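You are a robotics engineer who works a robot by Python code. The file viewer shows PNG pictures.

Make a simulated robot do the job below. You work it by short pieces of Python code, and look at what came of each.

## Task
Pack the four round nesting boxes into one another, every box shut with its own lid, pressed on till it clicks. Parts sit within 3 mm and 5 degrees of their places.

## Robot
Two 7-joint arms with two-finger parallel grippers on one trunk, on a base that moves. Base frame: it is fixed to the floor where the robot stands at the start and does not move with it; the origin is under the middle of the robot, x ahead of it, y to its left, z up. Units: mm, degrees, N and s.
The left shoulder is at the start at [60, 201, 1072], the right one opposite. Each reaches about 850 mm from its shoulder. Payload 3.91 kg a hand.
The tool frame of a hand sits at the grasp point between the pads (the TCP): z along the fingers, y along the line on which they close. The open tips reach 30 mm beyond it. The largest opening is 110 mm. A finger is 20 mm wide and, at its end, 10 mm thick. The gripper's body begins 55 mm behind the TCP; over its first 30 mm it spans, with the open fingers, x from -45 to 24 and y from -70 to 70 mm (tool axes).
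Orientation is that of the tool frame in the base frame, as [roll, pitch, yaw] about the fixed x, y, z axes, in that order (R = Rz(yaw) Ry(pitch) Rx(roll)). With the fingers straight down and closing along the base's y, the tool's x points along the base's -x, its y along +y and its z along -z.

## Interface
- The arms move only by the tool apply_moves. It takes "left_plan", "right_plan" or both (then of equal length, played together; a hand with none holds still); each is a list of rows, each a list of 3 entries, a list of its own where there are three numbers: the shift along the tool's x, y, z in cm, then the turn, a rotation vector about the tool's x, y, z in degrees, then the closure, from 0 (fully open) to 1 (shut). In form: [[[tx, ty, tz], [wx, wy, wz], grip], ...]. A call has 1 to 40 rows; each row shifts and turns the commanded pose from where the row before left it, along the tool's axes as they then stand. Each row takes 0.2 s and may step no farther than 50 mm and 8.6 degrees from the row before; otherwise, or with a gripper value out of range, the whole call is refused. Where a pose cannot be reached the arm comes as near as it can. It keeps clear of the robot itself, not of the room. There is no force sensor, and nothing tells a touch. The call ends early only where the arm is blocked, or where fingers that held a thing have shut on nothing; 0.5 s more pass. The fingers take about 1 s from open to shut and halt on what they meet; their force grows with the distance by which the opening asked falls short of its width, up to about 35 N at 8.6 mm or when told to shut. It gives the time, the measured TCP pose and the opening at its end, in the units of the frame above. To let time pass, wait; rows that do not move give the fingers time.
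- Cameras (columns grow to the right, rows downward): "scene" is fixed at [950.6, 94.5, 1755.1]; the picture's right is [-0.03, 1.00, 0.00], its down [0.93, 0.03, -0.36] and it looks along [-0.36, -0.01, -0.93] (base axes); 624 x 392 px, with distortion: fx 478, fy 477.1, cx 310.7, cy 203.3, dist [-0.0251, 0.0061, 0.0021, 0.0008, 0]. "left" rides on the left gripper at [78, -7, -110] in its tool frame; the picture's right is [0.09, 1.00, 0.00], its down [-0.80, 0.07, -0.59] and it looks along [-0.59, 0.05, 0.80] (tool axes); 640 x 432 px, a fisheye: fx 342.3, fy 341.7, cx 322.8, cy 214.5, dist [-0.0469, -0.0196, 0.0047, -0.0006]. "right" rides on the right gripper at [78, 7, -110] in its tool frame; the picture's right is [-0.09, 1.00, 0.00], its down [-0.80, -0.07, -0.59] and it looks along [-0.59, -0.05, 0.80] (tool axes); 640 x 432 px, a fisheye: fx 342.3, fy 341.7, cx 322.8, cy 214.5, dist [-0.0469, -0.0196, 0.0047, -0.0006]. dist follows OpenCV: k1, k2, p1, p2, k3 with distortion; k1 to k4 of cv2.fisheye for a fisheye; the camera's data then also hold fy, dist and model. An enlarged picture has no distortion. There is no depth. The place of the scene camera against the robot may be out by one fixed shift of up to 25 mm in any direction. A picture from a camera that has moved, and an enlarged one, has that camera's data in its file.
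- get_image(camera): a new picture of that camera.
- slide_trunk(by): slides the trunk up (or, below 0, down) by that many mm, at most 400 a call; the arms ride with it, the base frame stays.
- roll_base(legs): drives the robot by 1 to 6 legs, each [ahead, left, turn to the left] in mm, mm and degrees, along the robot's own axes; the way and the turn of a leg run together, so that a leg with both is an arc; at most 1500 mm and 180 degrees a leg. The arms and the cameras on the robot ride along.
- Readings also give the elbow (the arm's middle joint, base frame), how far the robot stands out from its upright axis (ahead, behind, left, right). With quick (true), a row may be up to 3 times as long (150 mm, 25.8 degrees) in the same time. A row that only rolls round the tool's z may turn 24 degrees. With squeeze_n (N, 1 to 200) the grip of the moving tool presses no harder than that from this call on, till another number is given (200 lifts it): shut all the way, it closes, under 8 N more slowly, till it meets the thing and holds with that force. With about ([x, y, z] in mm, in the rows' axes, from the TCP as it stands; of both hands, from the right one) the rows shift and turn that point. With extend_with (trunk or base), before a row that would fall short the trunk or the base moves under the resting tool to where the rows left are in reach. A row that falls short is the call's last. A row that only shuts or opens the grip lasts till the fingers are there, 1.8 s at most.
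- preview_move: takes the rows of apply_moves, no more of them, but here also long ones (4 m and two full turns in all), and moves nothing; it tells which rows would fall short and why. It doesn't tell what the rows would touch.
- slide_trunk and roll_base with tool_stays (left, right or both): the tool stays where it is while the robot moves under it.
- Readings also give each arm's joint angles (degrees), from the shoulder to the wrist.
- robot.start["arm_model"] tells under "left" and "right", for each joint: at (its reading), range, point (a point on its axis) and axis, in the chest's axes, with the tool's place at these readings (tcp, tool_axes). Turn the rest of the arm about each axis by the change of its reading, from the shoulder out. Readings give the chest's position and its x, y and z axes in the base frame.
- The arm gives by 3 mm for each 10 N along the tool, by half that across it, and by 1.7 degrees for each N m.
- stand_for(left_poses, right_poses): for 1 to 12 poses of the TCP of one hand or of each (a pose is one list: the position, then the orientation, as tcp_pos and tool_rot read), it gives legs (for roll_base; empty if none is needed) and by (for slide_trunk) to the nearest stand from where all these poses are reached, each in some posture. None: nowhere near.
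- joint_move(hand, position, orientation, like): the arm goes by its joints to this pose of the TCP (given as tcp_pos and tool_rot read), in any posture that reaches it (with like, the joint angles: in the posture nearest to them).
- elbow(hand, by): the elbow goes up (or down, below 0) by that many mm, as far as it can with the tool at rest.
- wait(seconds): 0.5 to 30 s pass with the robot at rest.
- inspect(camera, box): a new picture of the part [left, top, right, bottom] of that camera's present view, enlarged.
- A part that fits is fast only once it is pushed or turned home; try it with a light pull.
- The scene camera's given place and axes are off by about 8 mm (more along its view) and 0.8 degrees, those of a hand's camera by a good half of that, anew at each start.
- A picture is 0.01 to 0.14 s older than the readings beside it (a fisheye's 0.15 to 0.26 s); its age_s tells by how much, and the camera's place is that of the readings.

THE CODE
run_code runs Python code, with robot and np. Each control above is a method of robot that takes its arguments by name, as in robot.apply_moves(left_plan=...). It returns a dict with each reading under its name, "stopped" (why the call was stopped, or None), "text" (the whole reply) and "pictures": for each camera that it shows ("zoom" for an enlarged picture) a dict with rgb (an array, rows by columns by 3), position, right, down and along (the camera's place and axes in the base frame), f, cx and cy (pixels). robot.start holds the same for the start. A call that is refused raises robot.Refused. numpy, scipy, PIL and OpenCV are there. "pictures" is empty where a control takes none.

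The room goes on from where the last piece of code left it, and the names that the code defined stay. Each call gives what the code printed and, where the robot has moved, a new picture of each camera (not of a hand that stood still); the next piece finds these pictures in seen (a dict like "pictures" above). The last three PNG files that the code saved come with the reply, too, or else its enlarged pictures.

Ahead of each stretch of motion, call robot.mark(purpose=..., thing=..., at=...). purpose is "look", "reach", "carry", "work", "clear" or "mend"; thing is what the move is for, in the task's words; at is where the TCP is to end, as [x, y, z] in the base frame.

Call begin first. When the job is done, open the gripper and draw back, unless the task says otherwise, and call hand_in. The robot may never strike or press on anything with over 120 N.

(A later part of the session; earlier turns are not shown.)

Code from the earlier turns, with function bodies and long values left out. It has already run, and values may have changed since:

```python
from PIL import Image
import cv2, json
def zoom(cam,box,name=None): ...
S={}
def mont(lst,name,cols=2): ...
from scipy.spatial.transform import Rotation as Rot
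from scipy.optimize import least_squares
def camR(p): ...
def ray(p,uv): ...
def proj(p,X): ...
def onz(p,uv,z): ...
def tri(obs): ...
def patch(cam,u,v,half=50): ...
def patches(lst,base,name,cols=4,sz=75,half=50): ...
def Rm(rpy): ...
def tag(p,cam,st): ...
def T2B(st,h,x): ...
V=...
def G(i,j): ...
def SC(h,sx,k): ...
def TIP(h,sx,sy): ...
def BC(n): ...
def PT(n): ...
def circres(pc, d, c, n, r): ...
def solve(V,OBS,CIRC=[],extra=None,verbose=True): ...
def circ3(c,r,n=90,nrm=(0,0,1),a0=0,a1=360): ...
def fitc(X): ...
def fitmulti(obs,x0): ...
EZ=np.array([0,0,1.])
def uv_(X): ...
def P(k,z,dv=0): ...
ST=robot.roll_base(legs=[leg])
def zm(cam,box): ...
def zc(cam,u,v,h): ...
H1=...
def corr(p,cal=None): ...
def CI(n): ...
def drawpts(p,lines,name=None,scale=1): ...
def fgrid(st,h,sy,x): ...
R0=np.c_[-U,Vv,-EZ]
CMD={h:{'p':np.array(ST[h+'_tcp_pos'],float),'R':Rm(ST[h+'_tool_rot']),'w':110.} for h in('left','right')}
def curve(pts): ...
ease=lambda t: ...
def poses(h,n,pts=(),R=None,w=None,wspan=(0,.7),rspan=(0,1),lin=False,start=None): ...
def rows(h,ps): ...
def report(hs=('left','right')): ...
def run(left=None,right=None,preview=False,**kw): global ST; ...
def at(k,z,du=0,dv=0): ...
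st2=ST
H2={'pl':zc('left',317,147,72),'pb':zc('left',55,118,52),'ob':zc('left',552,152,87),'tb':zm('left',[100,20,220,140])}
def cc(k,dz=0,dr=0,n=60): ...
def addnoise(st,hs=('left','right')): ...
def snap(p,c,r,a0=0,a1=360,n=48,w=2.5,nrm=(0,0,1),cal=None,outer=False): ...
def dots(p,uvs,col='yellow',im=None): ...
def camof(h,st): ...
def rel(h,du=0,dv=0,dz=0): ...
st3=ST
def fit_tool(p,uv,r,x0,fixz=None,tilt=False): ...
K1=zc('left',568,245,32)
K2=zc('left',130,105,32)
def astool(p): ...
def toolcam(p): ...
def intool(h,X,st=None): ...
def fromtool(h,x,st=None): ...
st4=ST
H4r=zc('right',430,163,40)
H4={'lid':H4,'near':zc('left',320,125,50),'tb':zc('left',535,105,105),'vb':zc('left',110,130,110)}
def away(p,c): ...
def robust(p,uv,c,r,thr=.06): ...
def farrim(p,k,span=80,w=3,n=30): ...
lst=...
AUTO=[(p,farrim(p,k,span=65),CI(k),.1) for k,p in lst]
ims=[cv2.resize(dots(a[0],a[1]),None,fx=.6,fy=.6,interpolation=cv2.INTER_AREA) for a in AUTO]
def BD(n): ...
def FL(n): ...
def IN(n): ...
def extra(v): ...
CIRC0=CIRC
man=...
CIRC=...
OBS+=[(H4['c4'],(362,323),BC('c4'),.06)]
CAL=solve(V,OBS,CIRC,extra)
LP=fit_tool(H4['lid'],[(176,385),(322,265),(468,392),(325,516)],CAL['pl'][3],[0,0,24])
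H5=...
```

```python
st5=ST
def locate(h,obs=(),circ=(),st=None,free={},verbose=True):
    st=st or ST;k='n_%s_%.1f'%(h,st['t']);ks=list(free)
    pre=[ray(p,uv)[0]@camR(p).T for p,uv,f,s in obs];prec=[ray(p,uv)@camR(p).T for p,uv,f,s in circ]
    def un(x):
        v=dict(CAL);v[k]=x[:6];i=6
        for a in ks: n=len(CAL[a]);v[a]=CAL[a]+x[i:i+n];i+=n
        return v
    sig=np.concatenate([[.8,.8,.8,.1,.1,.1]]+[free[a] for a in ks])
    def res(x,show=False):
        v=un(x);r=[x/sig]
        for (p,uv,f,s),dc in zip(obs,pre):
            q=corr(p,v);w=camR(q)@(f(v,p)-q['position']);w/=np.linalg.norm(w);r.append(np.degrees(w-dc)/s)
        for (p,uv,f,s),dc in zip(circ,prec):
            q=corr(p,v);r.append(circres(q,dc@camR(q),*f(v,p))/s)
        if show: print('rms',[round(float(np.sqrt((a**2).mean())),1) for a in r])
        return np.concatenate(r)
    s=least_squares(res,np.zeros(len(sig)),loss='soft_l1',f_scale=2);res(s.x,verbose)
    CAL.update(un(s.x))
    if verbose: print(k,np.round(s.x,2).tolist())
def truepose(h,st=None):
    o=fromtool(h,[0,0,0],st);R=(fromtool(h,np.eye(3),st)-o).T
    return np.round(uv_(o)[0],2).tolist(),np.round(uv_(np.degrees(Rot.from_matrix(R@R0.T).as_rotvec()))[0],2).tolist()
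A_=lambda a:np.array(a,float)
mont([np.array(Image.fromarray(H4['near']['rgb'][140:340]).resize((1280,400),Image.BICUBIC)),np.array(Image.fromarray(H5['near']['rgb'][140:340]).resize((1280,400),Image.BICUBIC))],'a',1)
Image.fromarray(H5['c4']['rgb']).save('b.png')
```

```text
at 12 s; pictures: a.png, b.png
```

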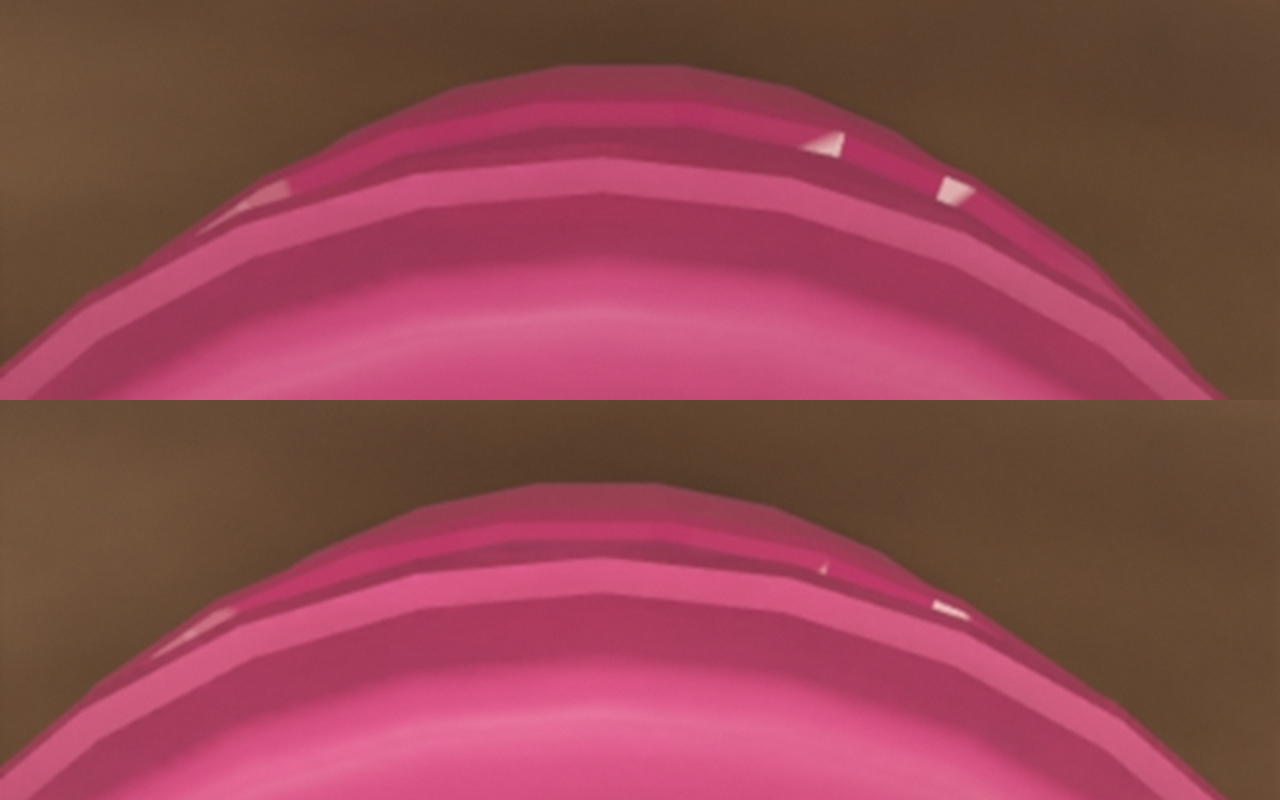

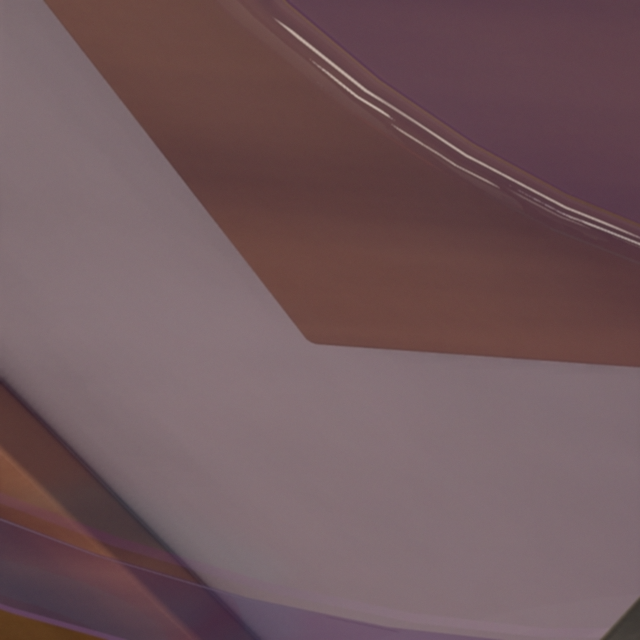

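```python
un2=lambda a:(A_(a)+.5)/2-.5+[0,140]
locate('left',[(H5['c4'],(311,343),BC('c4'),.05)],[(H5['tb2'],A_([(42,285)]),BD('tb'),.06),(H5['tb2'],A_([(67,290),(370,604),(600,537)]),CI('tb'),.06),(H5['tb2'],A_([(170,411),(635,15)]),FL('tb'),.06),(H5['c4'],A_([(10,606)]),CI('vb'),.06),(H5['near'],un2([(222,198),(500,120),(668,120),(965,205)]),BD('pb'),.05)])
print('box rim in tool',np.round(intool('left',CAL['pb'][:3]),2).tolist(),truepose('left'),truepose('left',st4),truepose('left',st3),truepose('left',st2),uv_(CMD['left']['p']))
print(fit_tool(H4['near'],un2([(288,180),(535,101),(692,102),(845,131),(975,188),(1088,259)]),29.5,[0,0,50],fixz=50.06))
print(fit_tool(H5['near'],un2([(222,198),(500,120),(668,120),(965,205)]),29.5,[0,0,50],fixz=intool('left',CAL['pb'][:3])[2]+9.82))
print(fit_tool(H5['near'],un2([(85,305),(240,224),(415,175),(603,158),(793,178),(970,235),(1125,320)]),31.9,[0,0,50],fixz=31.5))
```

```text
rms [0.4, 0.8, 1.5, 7.4, 1.5, 0.1, 2.2]
n_left_11.9 [-0.34, 0.16, 0.19, -0.03, -0.06, -0.04]
box rim in tool [0.03, -1.39, 32.43] ([792.89, 183.49, 891.87], [-0.26, 0.15, 0.12]) ([790.95, 182.2, 899.68], [-0.14, 0.02, 0.17]) ([818.99, 343.16, 862.3], [0.22, 0.17, 0.13]) ([818.67, 344.61, 889.43], [0.0, 0.15, -0.29]) [[793.8 182.9 887. ]]
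[-1.62, 0.86, 50.06, 0.0, 0.0, 0.02]
[0.15, -0.69, 42.25, 0.0, 0.0, 0.05]
[-0.27, -0.22, 31.5, 0.0, 0.0, 0.05]
at 12 s; pictures: none, as the robot has not moved
```

```python
run(left=poses('left',3,[rel('left',-0.3,-0.1,3),rel('left',-1.5,-0.7,3)]))
def look6():
    H={'near':zc('left',320,125,50),'r':zc('right',430,163,40),'tb2':zc('left',525,120,65),'c4':zc('left',45,220,32)}
    mont([H[k]['rgb'] for k in('near','r','tb2','c4')],'a')
    Image.fromarray(H['near']['rgb'][140:340]).resize((1280,400),Image.BICUBIC).save('b.png');return H
H6=look6();st6=ST
```

```text
t 12.7 stopped None chest z 1072.0
left tcp [811.4  25.2 892.4] rot [-179.8, 0.0, 169.1] err uvz [-1.03, -0.99, 2.4] rot err uvz [-0.2, -0.0, 0.22] w 64.5 / 0 q [-23.4, 68.4, -1.5, 56.2, -18.8, 64.5, 32.7]
at 13 s; pictures: scene, a.png, b.png
```

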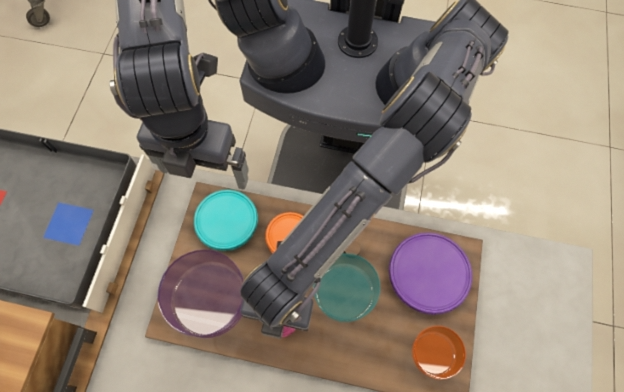

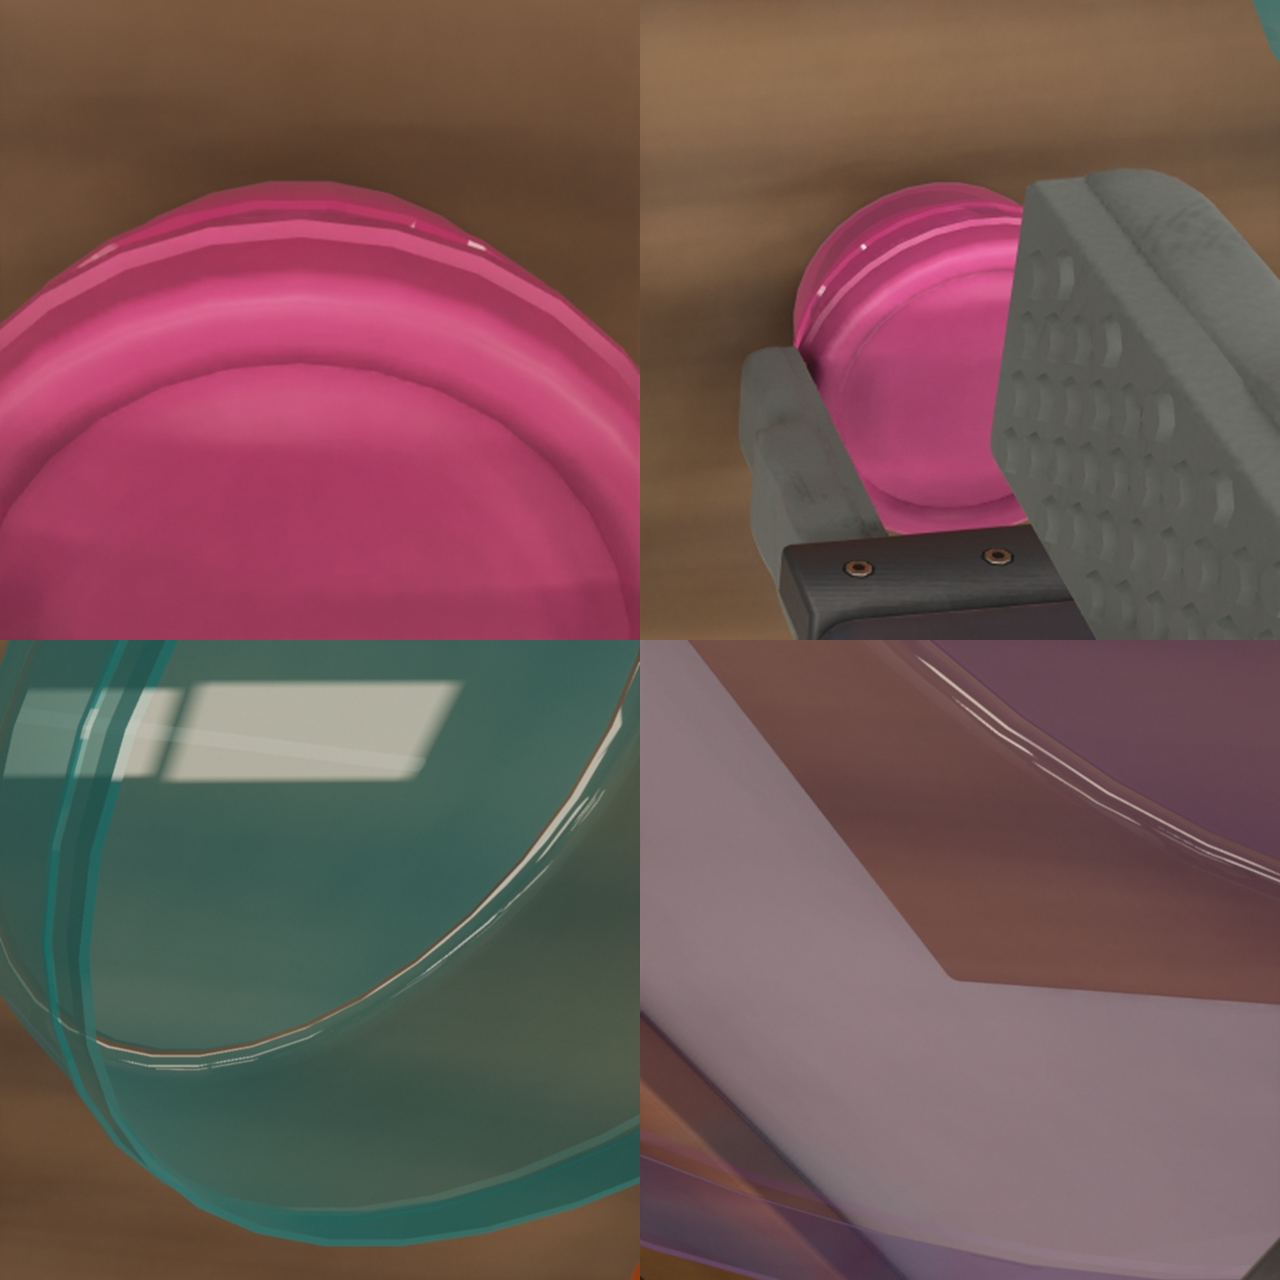

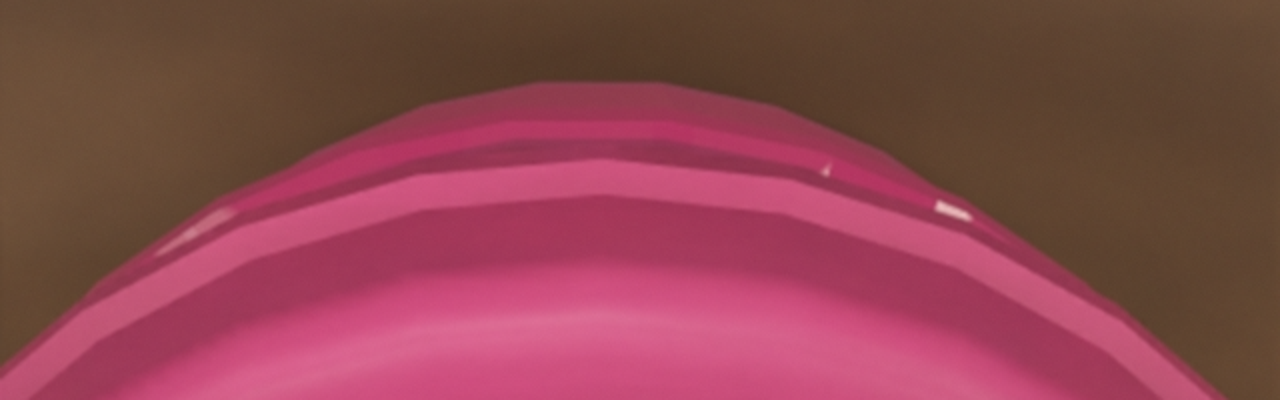

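```python
H6['r2']=zc('right',425,160,24);H6['lid']=zc('left',317,170,76);H6['s']=zc('scene',287,325,24)
Image.fromarray(H6['r2']['rgb']).resize((1280,1280),Image.BICUBIC).save('a.png')
Image.fromarray(H6['lid']['rgb']).resize((1280,1280),Image.BICUBIC).save('b.png')
Image.fromarray(H6['s']['rgb']).save('c.png')
```

```text
at 13 s; pictures: a.png, b.png, c.png
```

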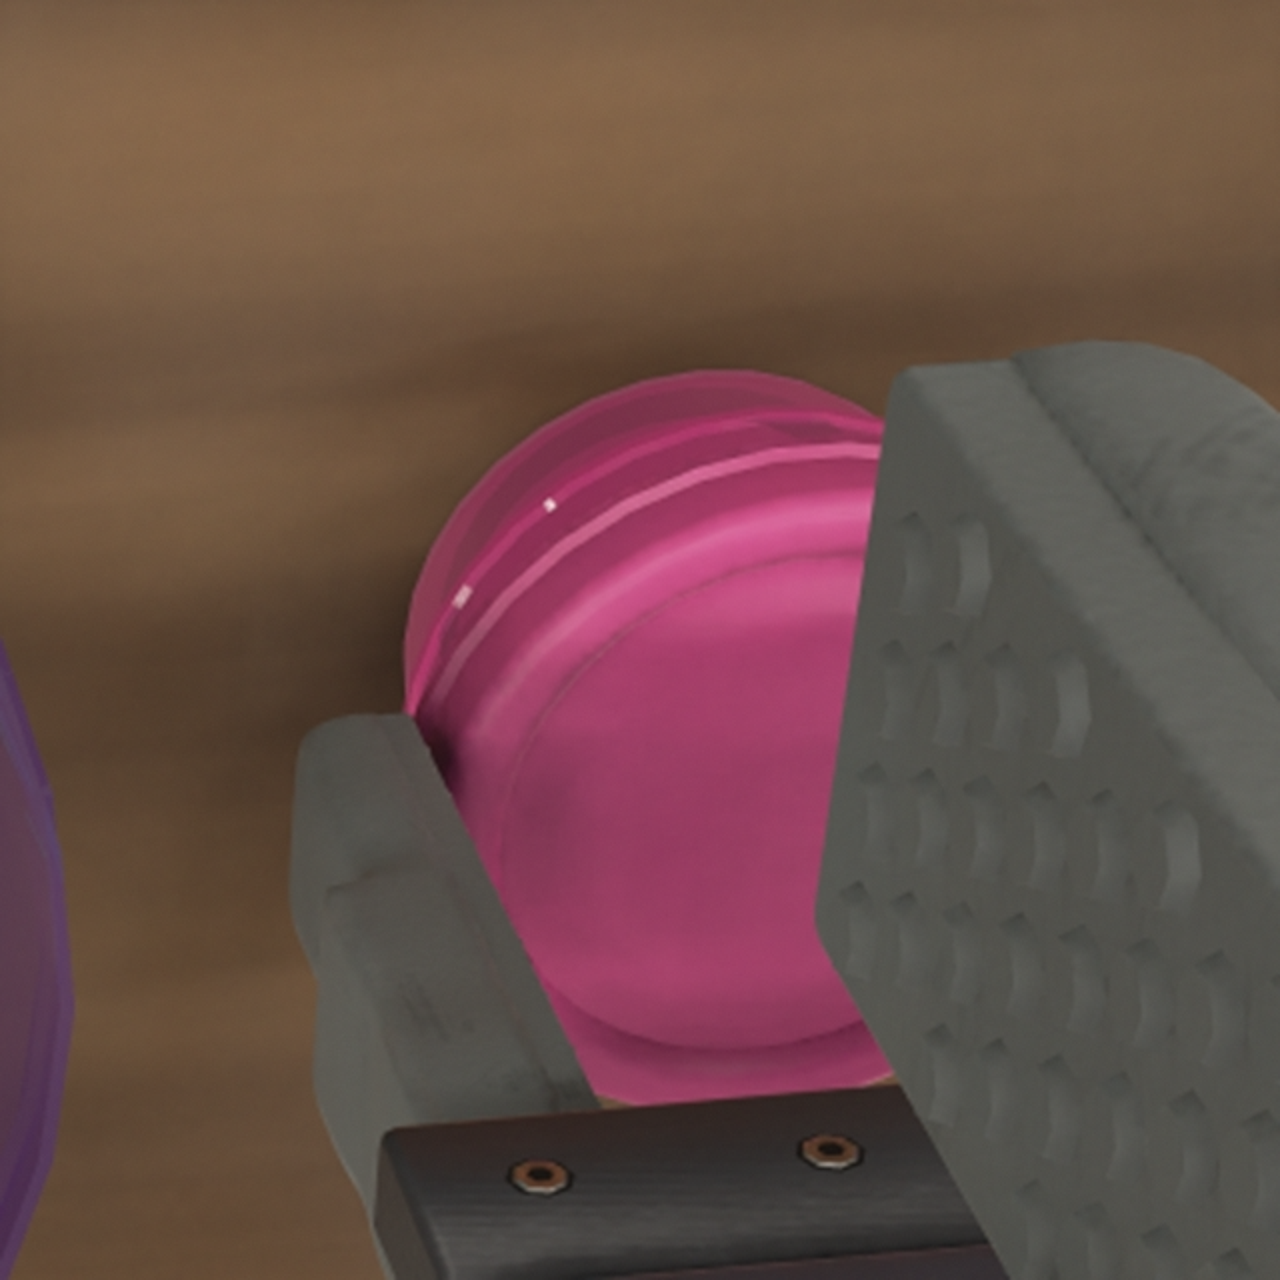

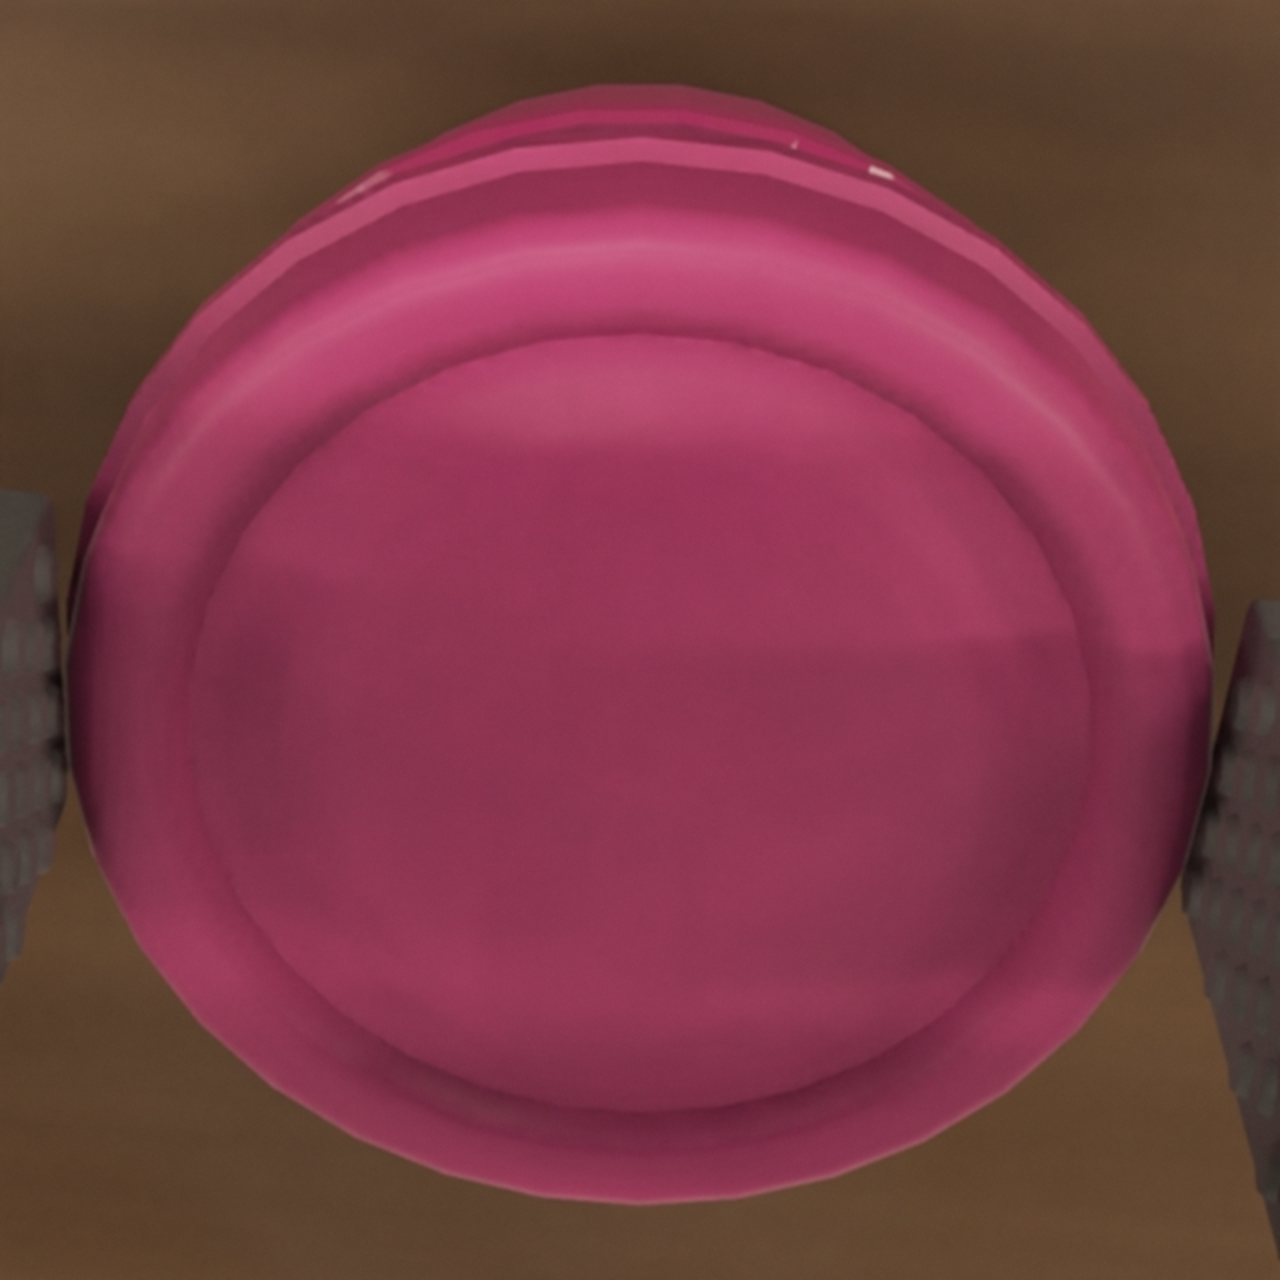

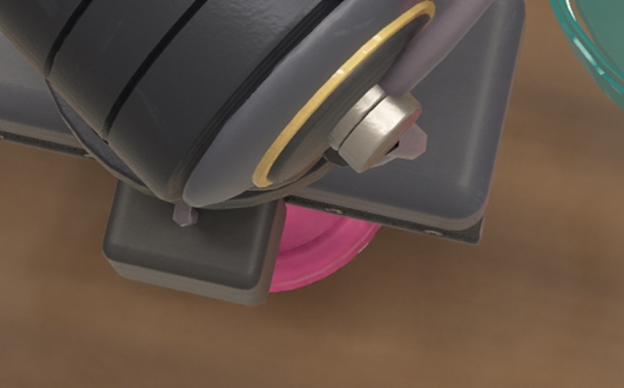

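```python
h2=lambda a:(A_(a)+.5)/2-.5
CAL['lid']=np.r_[CAL['pb'][:2],867,0,0];CAL['lb']=np.array([6.8,6.5]);CAL['rn']=np.zeros(6)
def LG(n,k,bead=False):
    def f(v,p):
        nn=np.array([np.radians(v[n][3]),np.radians(v[n][4]),1]);nn/=np.linalg.norm(nn)
        return (v[n][:3]-bead*v['lb'][1]*nn,nn,v[k][3]+bead*v['lb'][0])
    return f
kr='n_right_%.1f'%ST['t'];CAL[kr]=np.zeros(6)
pb0=CAL['pb'].copy()
cs=[(H6['r2'],h2([(497,850),(560,693),(700,580),(830,553),(600,1020),(725,1048),(850,1027)]),LG('lid','pl'),.03),
(H6['r2'],h2([(500,592),(620,500),(760,450),(860,442)]),LG('lid','pl',True),.03),
(H6['r2'],h2([(457,592),(545,499),(640,443),(780,411),(860,417)]),BD('pb'),.03),
(H6['lid'],h2([(185,715),(290,470),(640,334),(990,475),(1091,720),(940,1005),(650,1111),(350,1020)]),LG('lid','pl'),.05),
(H6['lid'],h2([(385,183),(510,149),(640,137),(773,151),(895,191),(1003,250),(280,243)]),LG('lid','pl',True),.05),
(H6['lid'],h2([(378,170),(565,110),(690,110),(888,170)]),BD('pb'),.05),
(H6['tb2'],A_([(44,285)]),BD('tb'),.06),(H6['tb2'],A_([(78,290),(370,606)]),CI('tb'),.06),(H6['tb2'],A_([(175,412),(637,15)]),FL('tb'),.06),(H6['c4'],A_([(10,606)]),CI('vb'),.06)]
locate('left',[(H6['c4'],(312,341),BC('c4'),.05)],cs,free={'lid':[9,9,9,3,3],'lb':[2,3],'pb':[2,2,.01,.01],kr:[.8,.8,.8,.1,.1,.1]})
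print('lid',np.round(CAL['lid'],2).tolist(),'lb',np.round(CAL['lb'],2).tolist(),'lid-box uvz',np.round(uv_(CAL['lid'][:3]-CAL['pb'][:3]),2).tolist())
print(intool('left',CAL['lid'][:3]),intool('left',CAL['pb'][:3]),truepose('left'))
```

```text
rms [0.5, 0.3, 0.9, 0.4, 0.4, 1.0, 0.5, 0.4, 0.6, 0.6, 0.1, 0.7]
n_left_12.7 [0.85, 0.16, 0.36, 0.03, -0.08, 0.08, 1.21, 0.67, -0.79, 0.45, 0.97, 1.17, -0.95, -0.55, 0.57, 0.0, 0.0, 0.61, -0.23, -0.38, -0.05, -0.07, 0.01]
lid [814.21, 26.3, 866.21, 0.45, 0.97] lb [7.97, 5.55] lid-box uvz [[1.72, 0.44, 6.77]]
[-1.5 -0.2 25.4] [ 0.2 -0.6 32.2] ([792.31, 183.11, 891.6], [-0.22, -0.12, 0.2])
at 13 s; pictures: none, as the robot has not moved
```

```python
run(left=poses('left',3,[rel('left',0,0,3.5),rel('left',-0.5,0,3.5)]))
H7=look6();st7=ST
```

```text
t 13.6 stopped None chest z 1071.9
left tcp [810.3  24.7 894.9] rot [-179.9, -0.1, 168.9] err uvz [-1.52, -1.69, 1.4] rot err uvz [-0.1, 0.1, 0.02] w 64.5 / 0 q [-23.7, 68.1, -1.5, 56.3, -18.7, 64.7, 32.8]
at 14 s; pictures: scene, a.png, b.png
```

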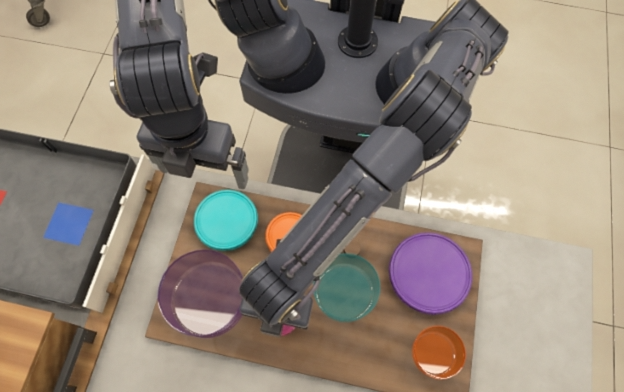

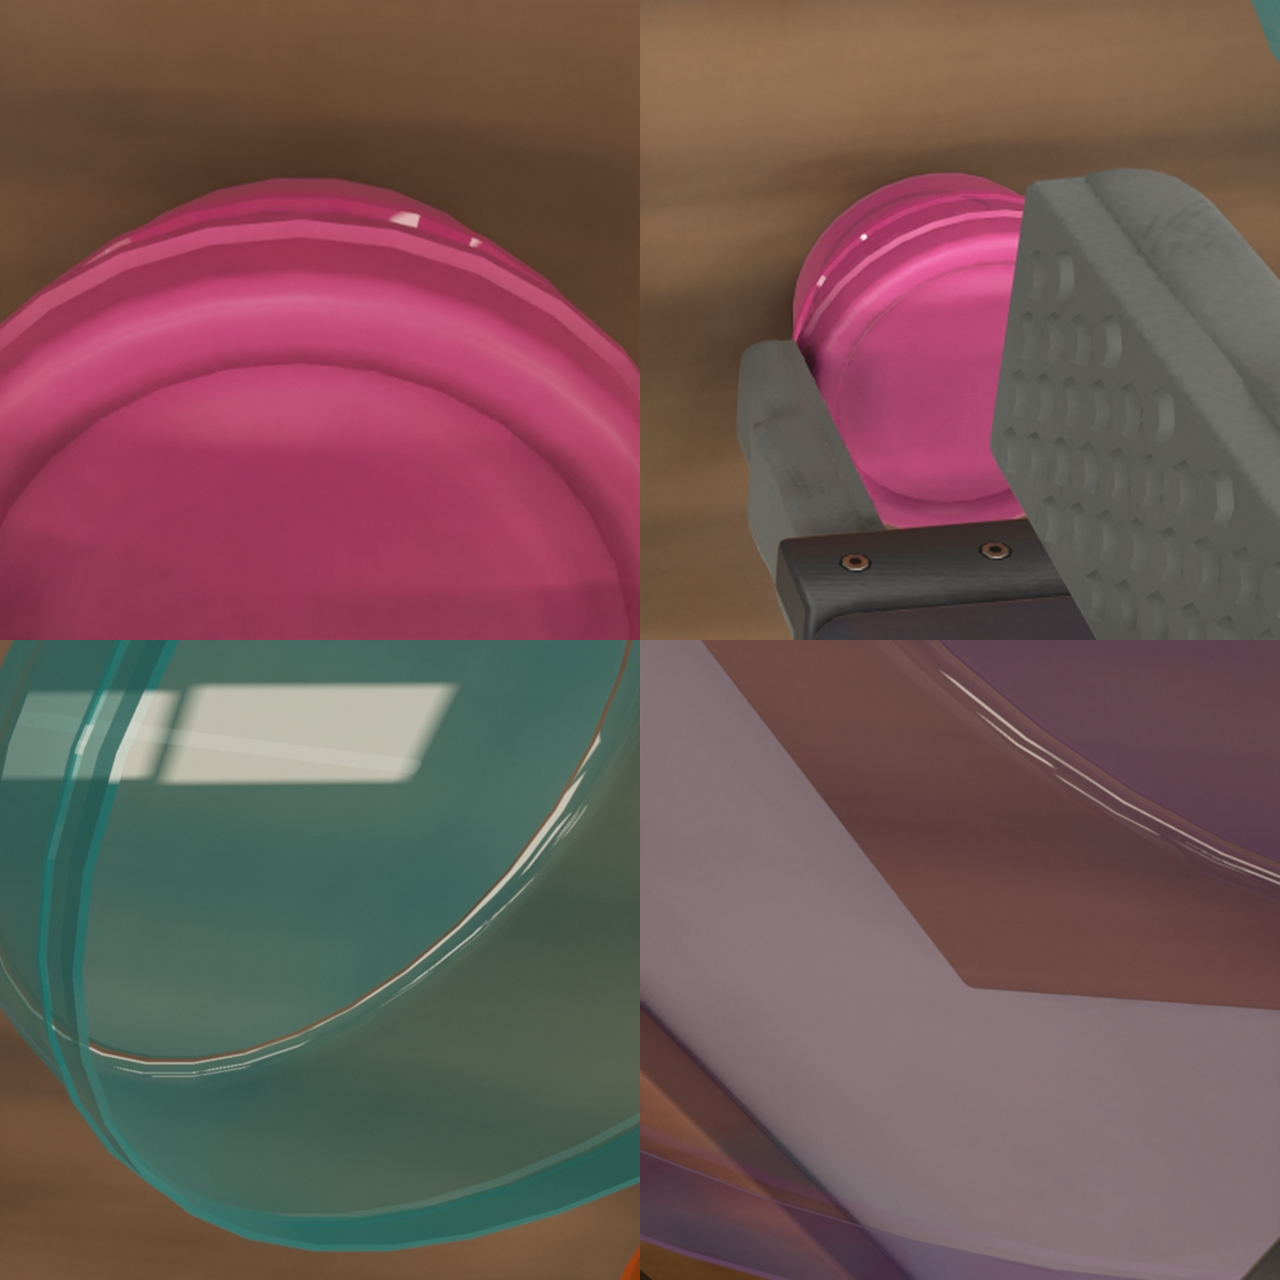

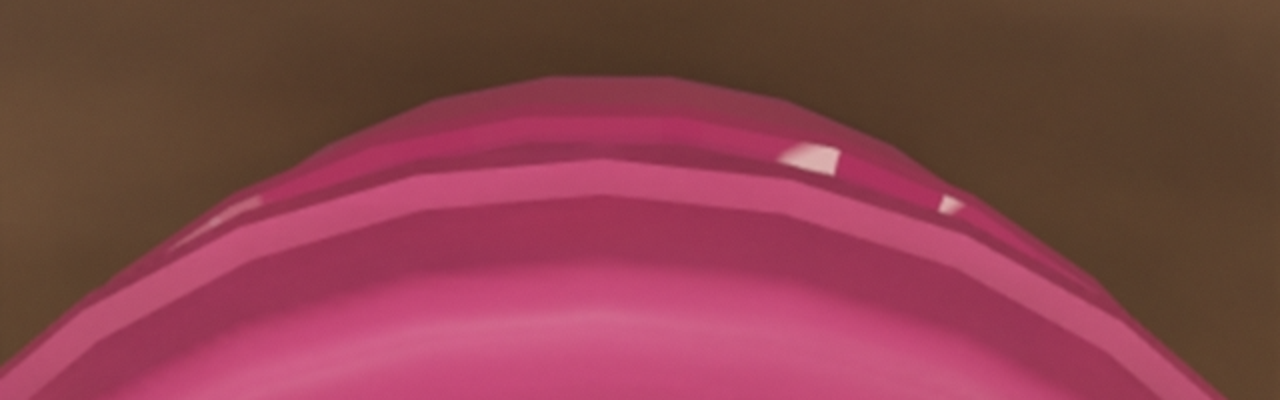

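```python
kr='n_right_%.1f'%ST['t'];CAL[kr]=np.zeros(6)
H7['r2']=zc('right',425,160,24);H7['rvb']=zc('right',323,172,75);H7['rtb']=zc('right',510,112,80)
CAL['lb']=np.array([7.3,6.5])
cs=[(H7['r'],A_([(178,278),(222,234),(330,194)]),BD('pb'),.03),(H7['r'],A_([(260,236),(330,212),(370,210),(190,290)]),LG('lid','pl',True),.03),
(H7['r'],A_([(202,400),(370,261),(320,502),(260,489),(240,325)]),LG('lid','pl'),.03),
(H7['rvb'],farrim(H7['rvb'],'vb',65)[::2],CI('vb'),.06),(H7['rtb'],farrim(H7['rtb'],'tb',65)[::2],CI('tb'),.06),
(H7['near'],un2([(258,193),(510,117),(680,117),(838,147),(965,203)]),BD('pb'),.05),
(H7['near'],un2([(240,226),(415,176),(603,159),(793,179),(970,237),(1125,321)]),LG('lid','pl',True),.05),
(H7['tb2'],A_([(39,295)]),BD('tb'),.06),(H7['tb2'],A_([(72,300),(355,611)]),CI('tb'),.06),(H7['tb2'],A_([(170,419),(628,15)]),FL('tb'),.06),(H7['c4'],A_([(10,600)]),CI('vb'),.06)]
H7['lid']=zc('left',317,170,76)
cs+=[(H7['lid'],h2([(185,715),(290,470),(640,334),(990,475),(1091,720),(940,1005),(650,1111),(350,1020)]),LG('lid','pl'),.05)]
CAL['lid'][3:]=0
locate('left',[(H7['c4'],(329,348),BC('c4'),.05)],cs,free={'lid':[9,9,9,.5,.5],'lb':[.2,1],'pb':[3,3,.01,.01],kr:[.8,.8,.8,.1,.1,.1]})
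print('lid',np.round(CAL['lid'],2).tolist(),'lb',np.round(CAL['lb'],2).tolist(),'lid-box uvz',np.round(uv_(CAL['lid'][:3]-CAL['pb'][:3]),2).tolist())
print(intool('left',CAL['lid'][:3]),intool('left',CAL['pb'][:3]),truepose('left'))
```

```text
rms [1.0, 0.5, 1.2, 1.3, 2.0, 0.2, 0.4, 0.5, 0.5, 0.8, 0.5, 0.6, 0.4, 1.0]
n_left_13.6 [0.59, -1.4, 2.25, -0.0, -0.05, 0.02, -2.24, -0.14, 1.86, 1.06, 0.73, 0.11, 0.55, -1.67, -0.02, -0.0, 0.0, 0.11, -0.15, -0.6, -0.04, -0.06, -0.06]
lid [811.97, 26.16, 868.07, 1.06, 0.73] lb [7.41, 7.05] lid-box uvz [[1.18, 0.21, 8.63]]
[-1.2 -0.1 24.8] [-0.1 -0.3 33.5] ([790.48, 182.5, 892.9], [-0.24, 0.06, 0.16])
at 14 s; pictures: 118_zoom.png, 119_zoom.png, 120_zoom.png
```

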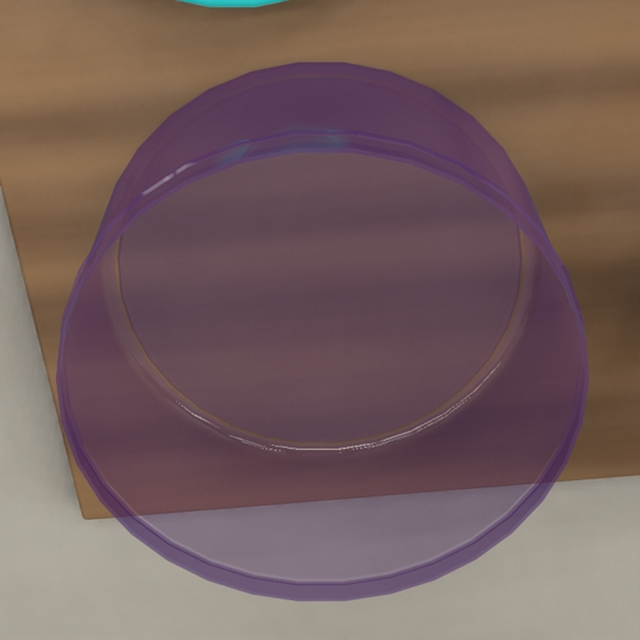

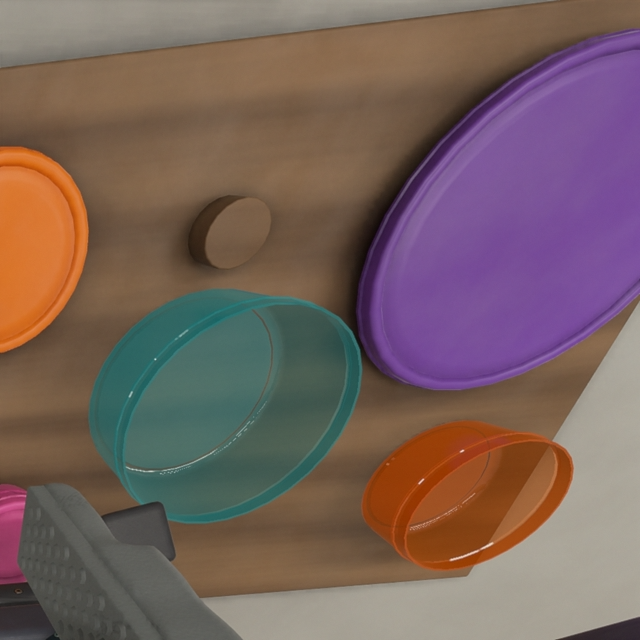

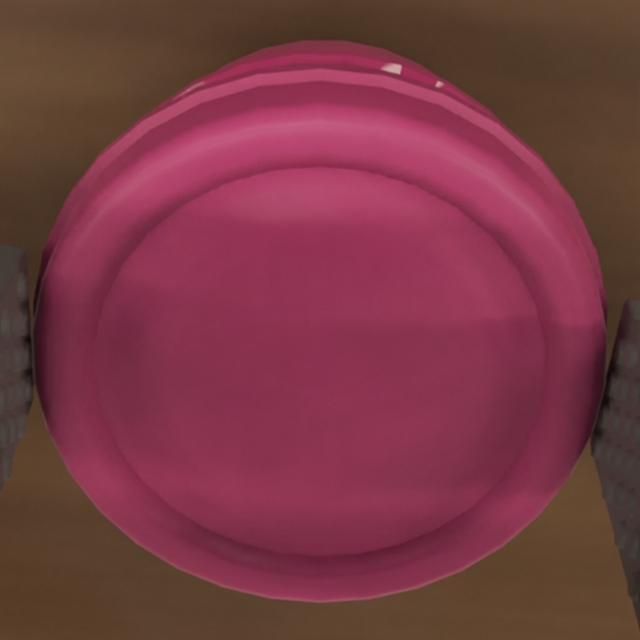

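```python
robot.mark(purpose='work',thing='press the pink lid on till it clicks',at=rel('left',-1.4,-.4,-6).tolist())
a=poses('left',2,[rel('left',-1.4,-.4,0)]);b=poses('left',3,[rel('left',-1.4,-.4,-7.5)],start=a[-1])
run(left=a+b)
H8=look6();st8=ST
```

```text
t 14.7 stopped None chest z 1071.9
left tcp [809.   24.4 892.5] rot [-179.8, 0.2, 169.2] err uvz [-1.33, -1.84, 6.5] rot err uvz [-0.2, -0.2, 0.32] w 64.5 / 0 q [-23.7, 68.4, -1.6, 56.5, -18.8, 64.2, 33.0]
at 15 s; pictures: scene, a.png, b.png
```

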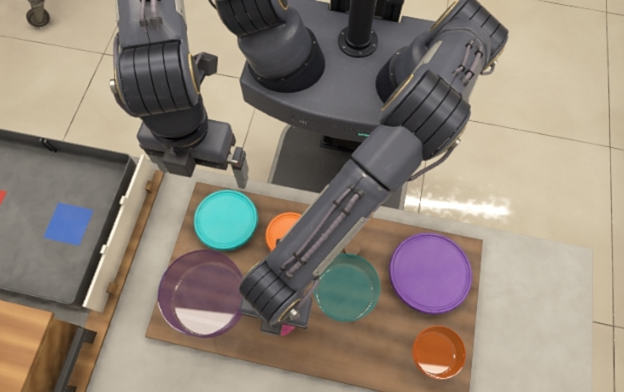

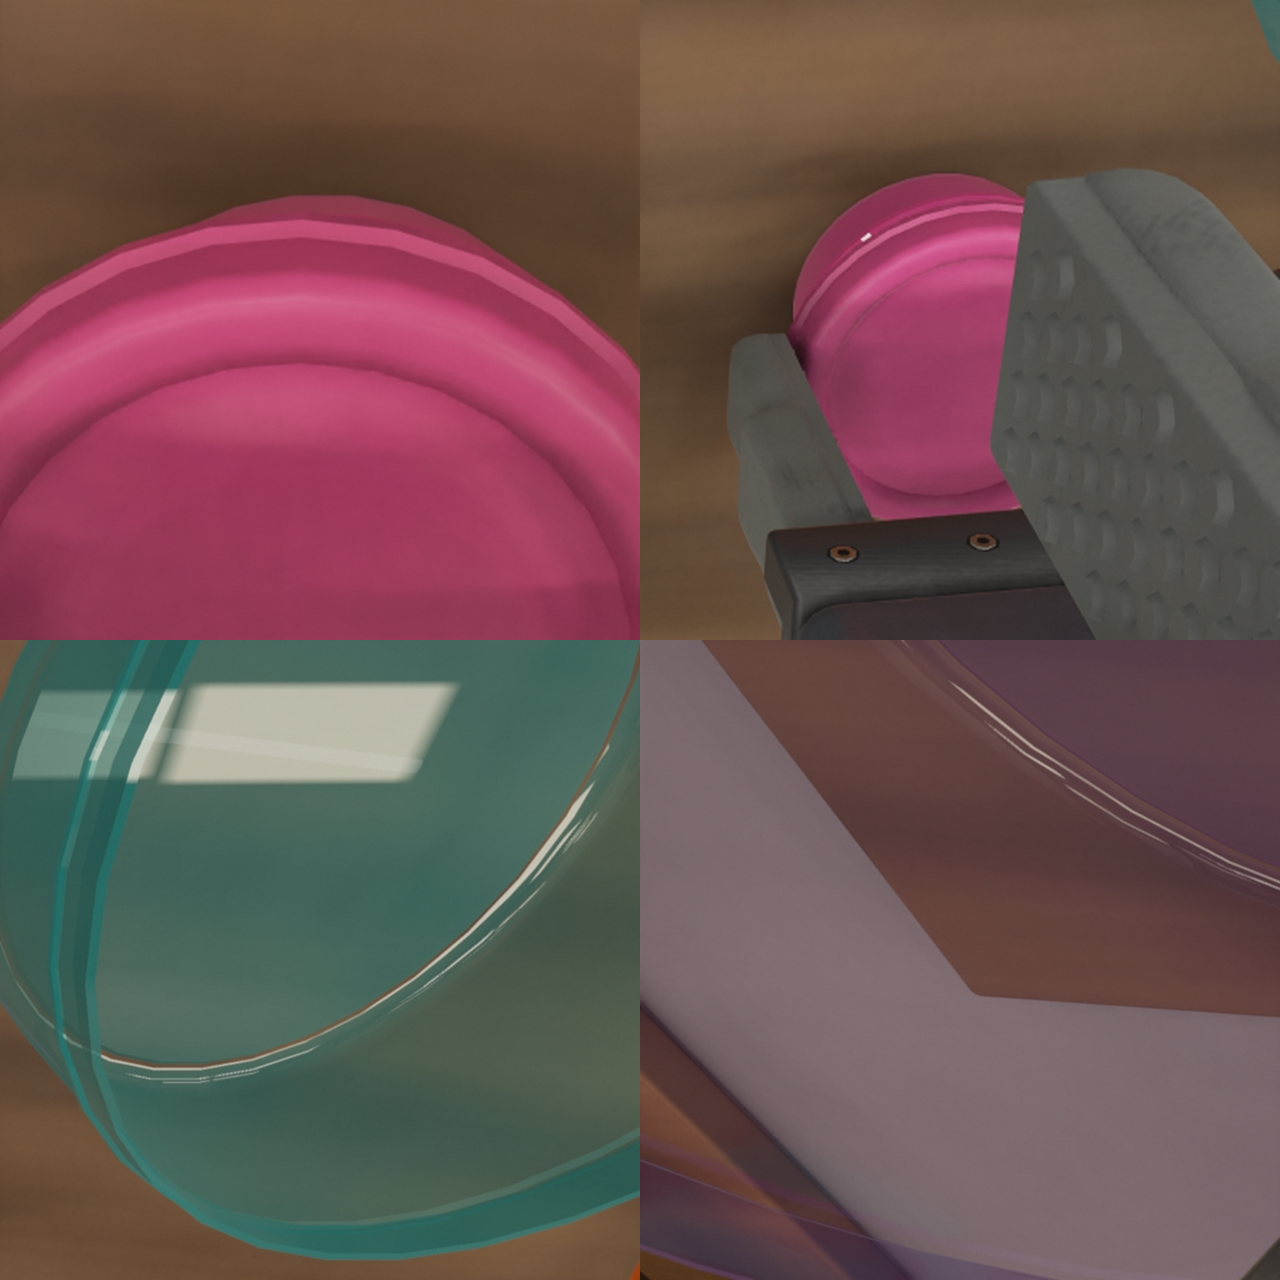

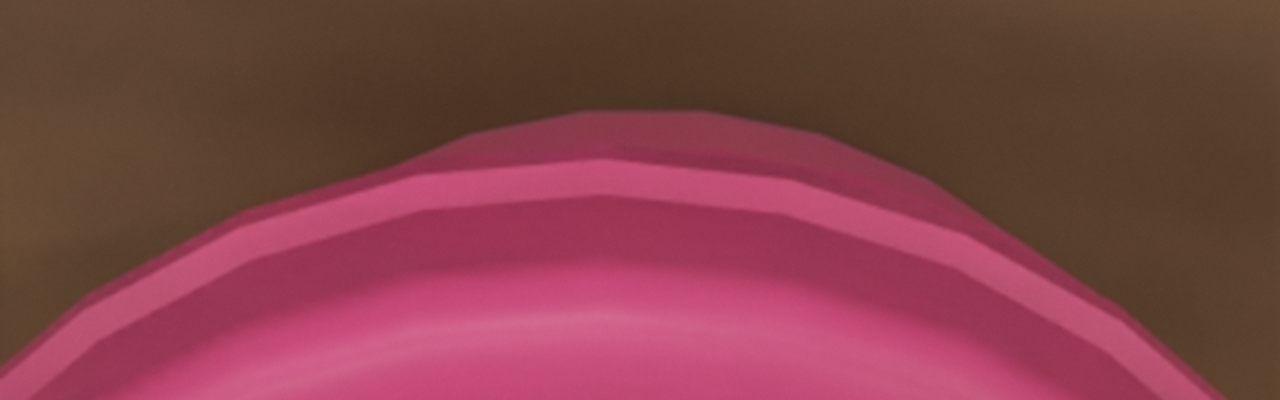

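```python
print(fit_tool(H7['near'],un2([(430,101),(550,76),(675,77),(788,101),(892,146)]),25,[0,0,50],fixz=33.5+28))
print(fit_tool(H8['near'],un2([(470,133),(585,110),(708,111),(822,135),(930,180)]),25,[0,0,50],fixz=32.2+28))
run(left=poses('left',3,[rel('left',0,.5,-7)]))
H9=look6();st9=ST
```

```text
[0.26, -0.15, 61.5, 0.0, 0.0, 0.0]
[-0.59, 1.43, 60.2, 0.0, 0.0, 0.01]
t 15.7 stopped None chest z 1072.3
left tcp [809.8  24.9 891.2] rot [179.8, 0.4, 169.1] err uvz [-0.64, -1.69, 12.2] rot err uvz [0.2, -0.4, 0.22] w 64.5 / 0 q [-23.8, 68.7, -1.8, 56.1, -18.9, 64.1, 33.1]
at 16 s; pictures: scene, a.png, b.png
```

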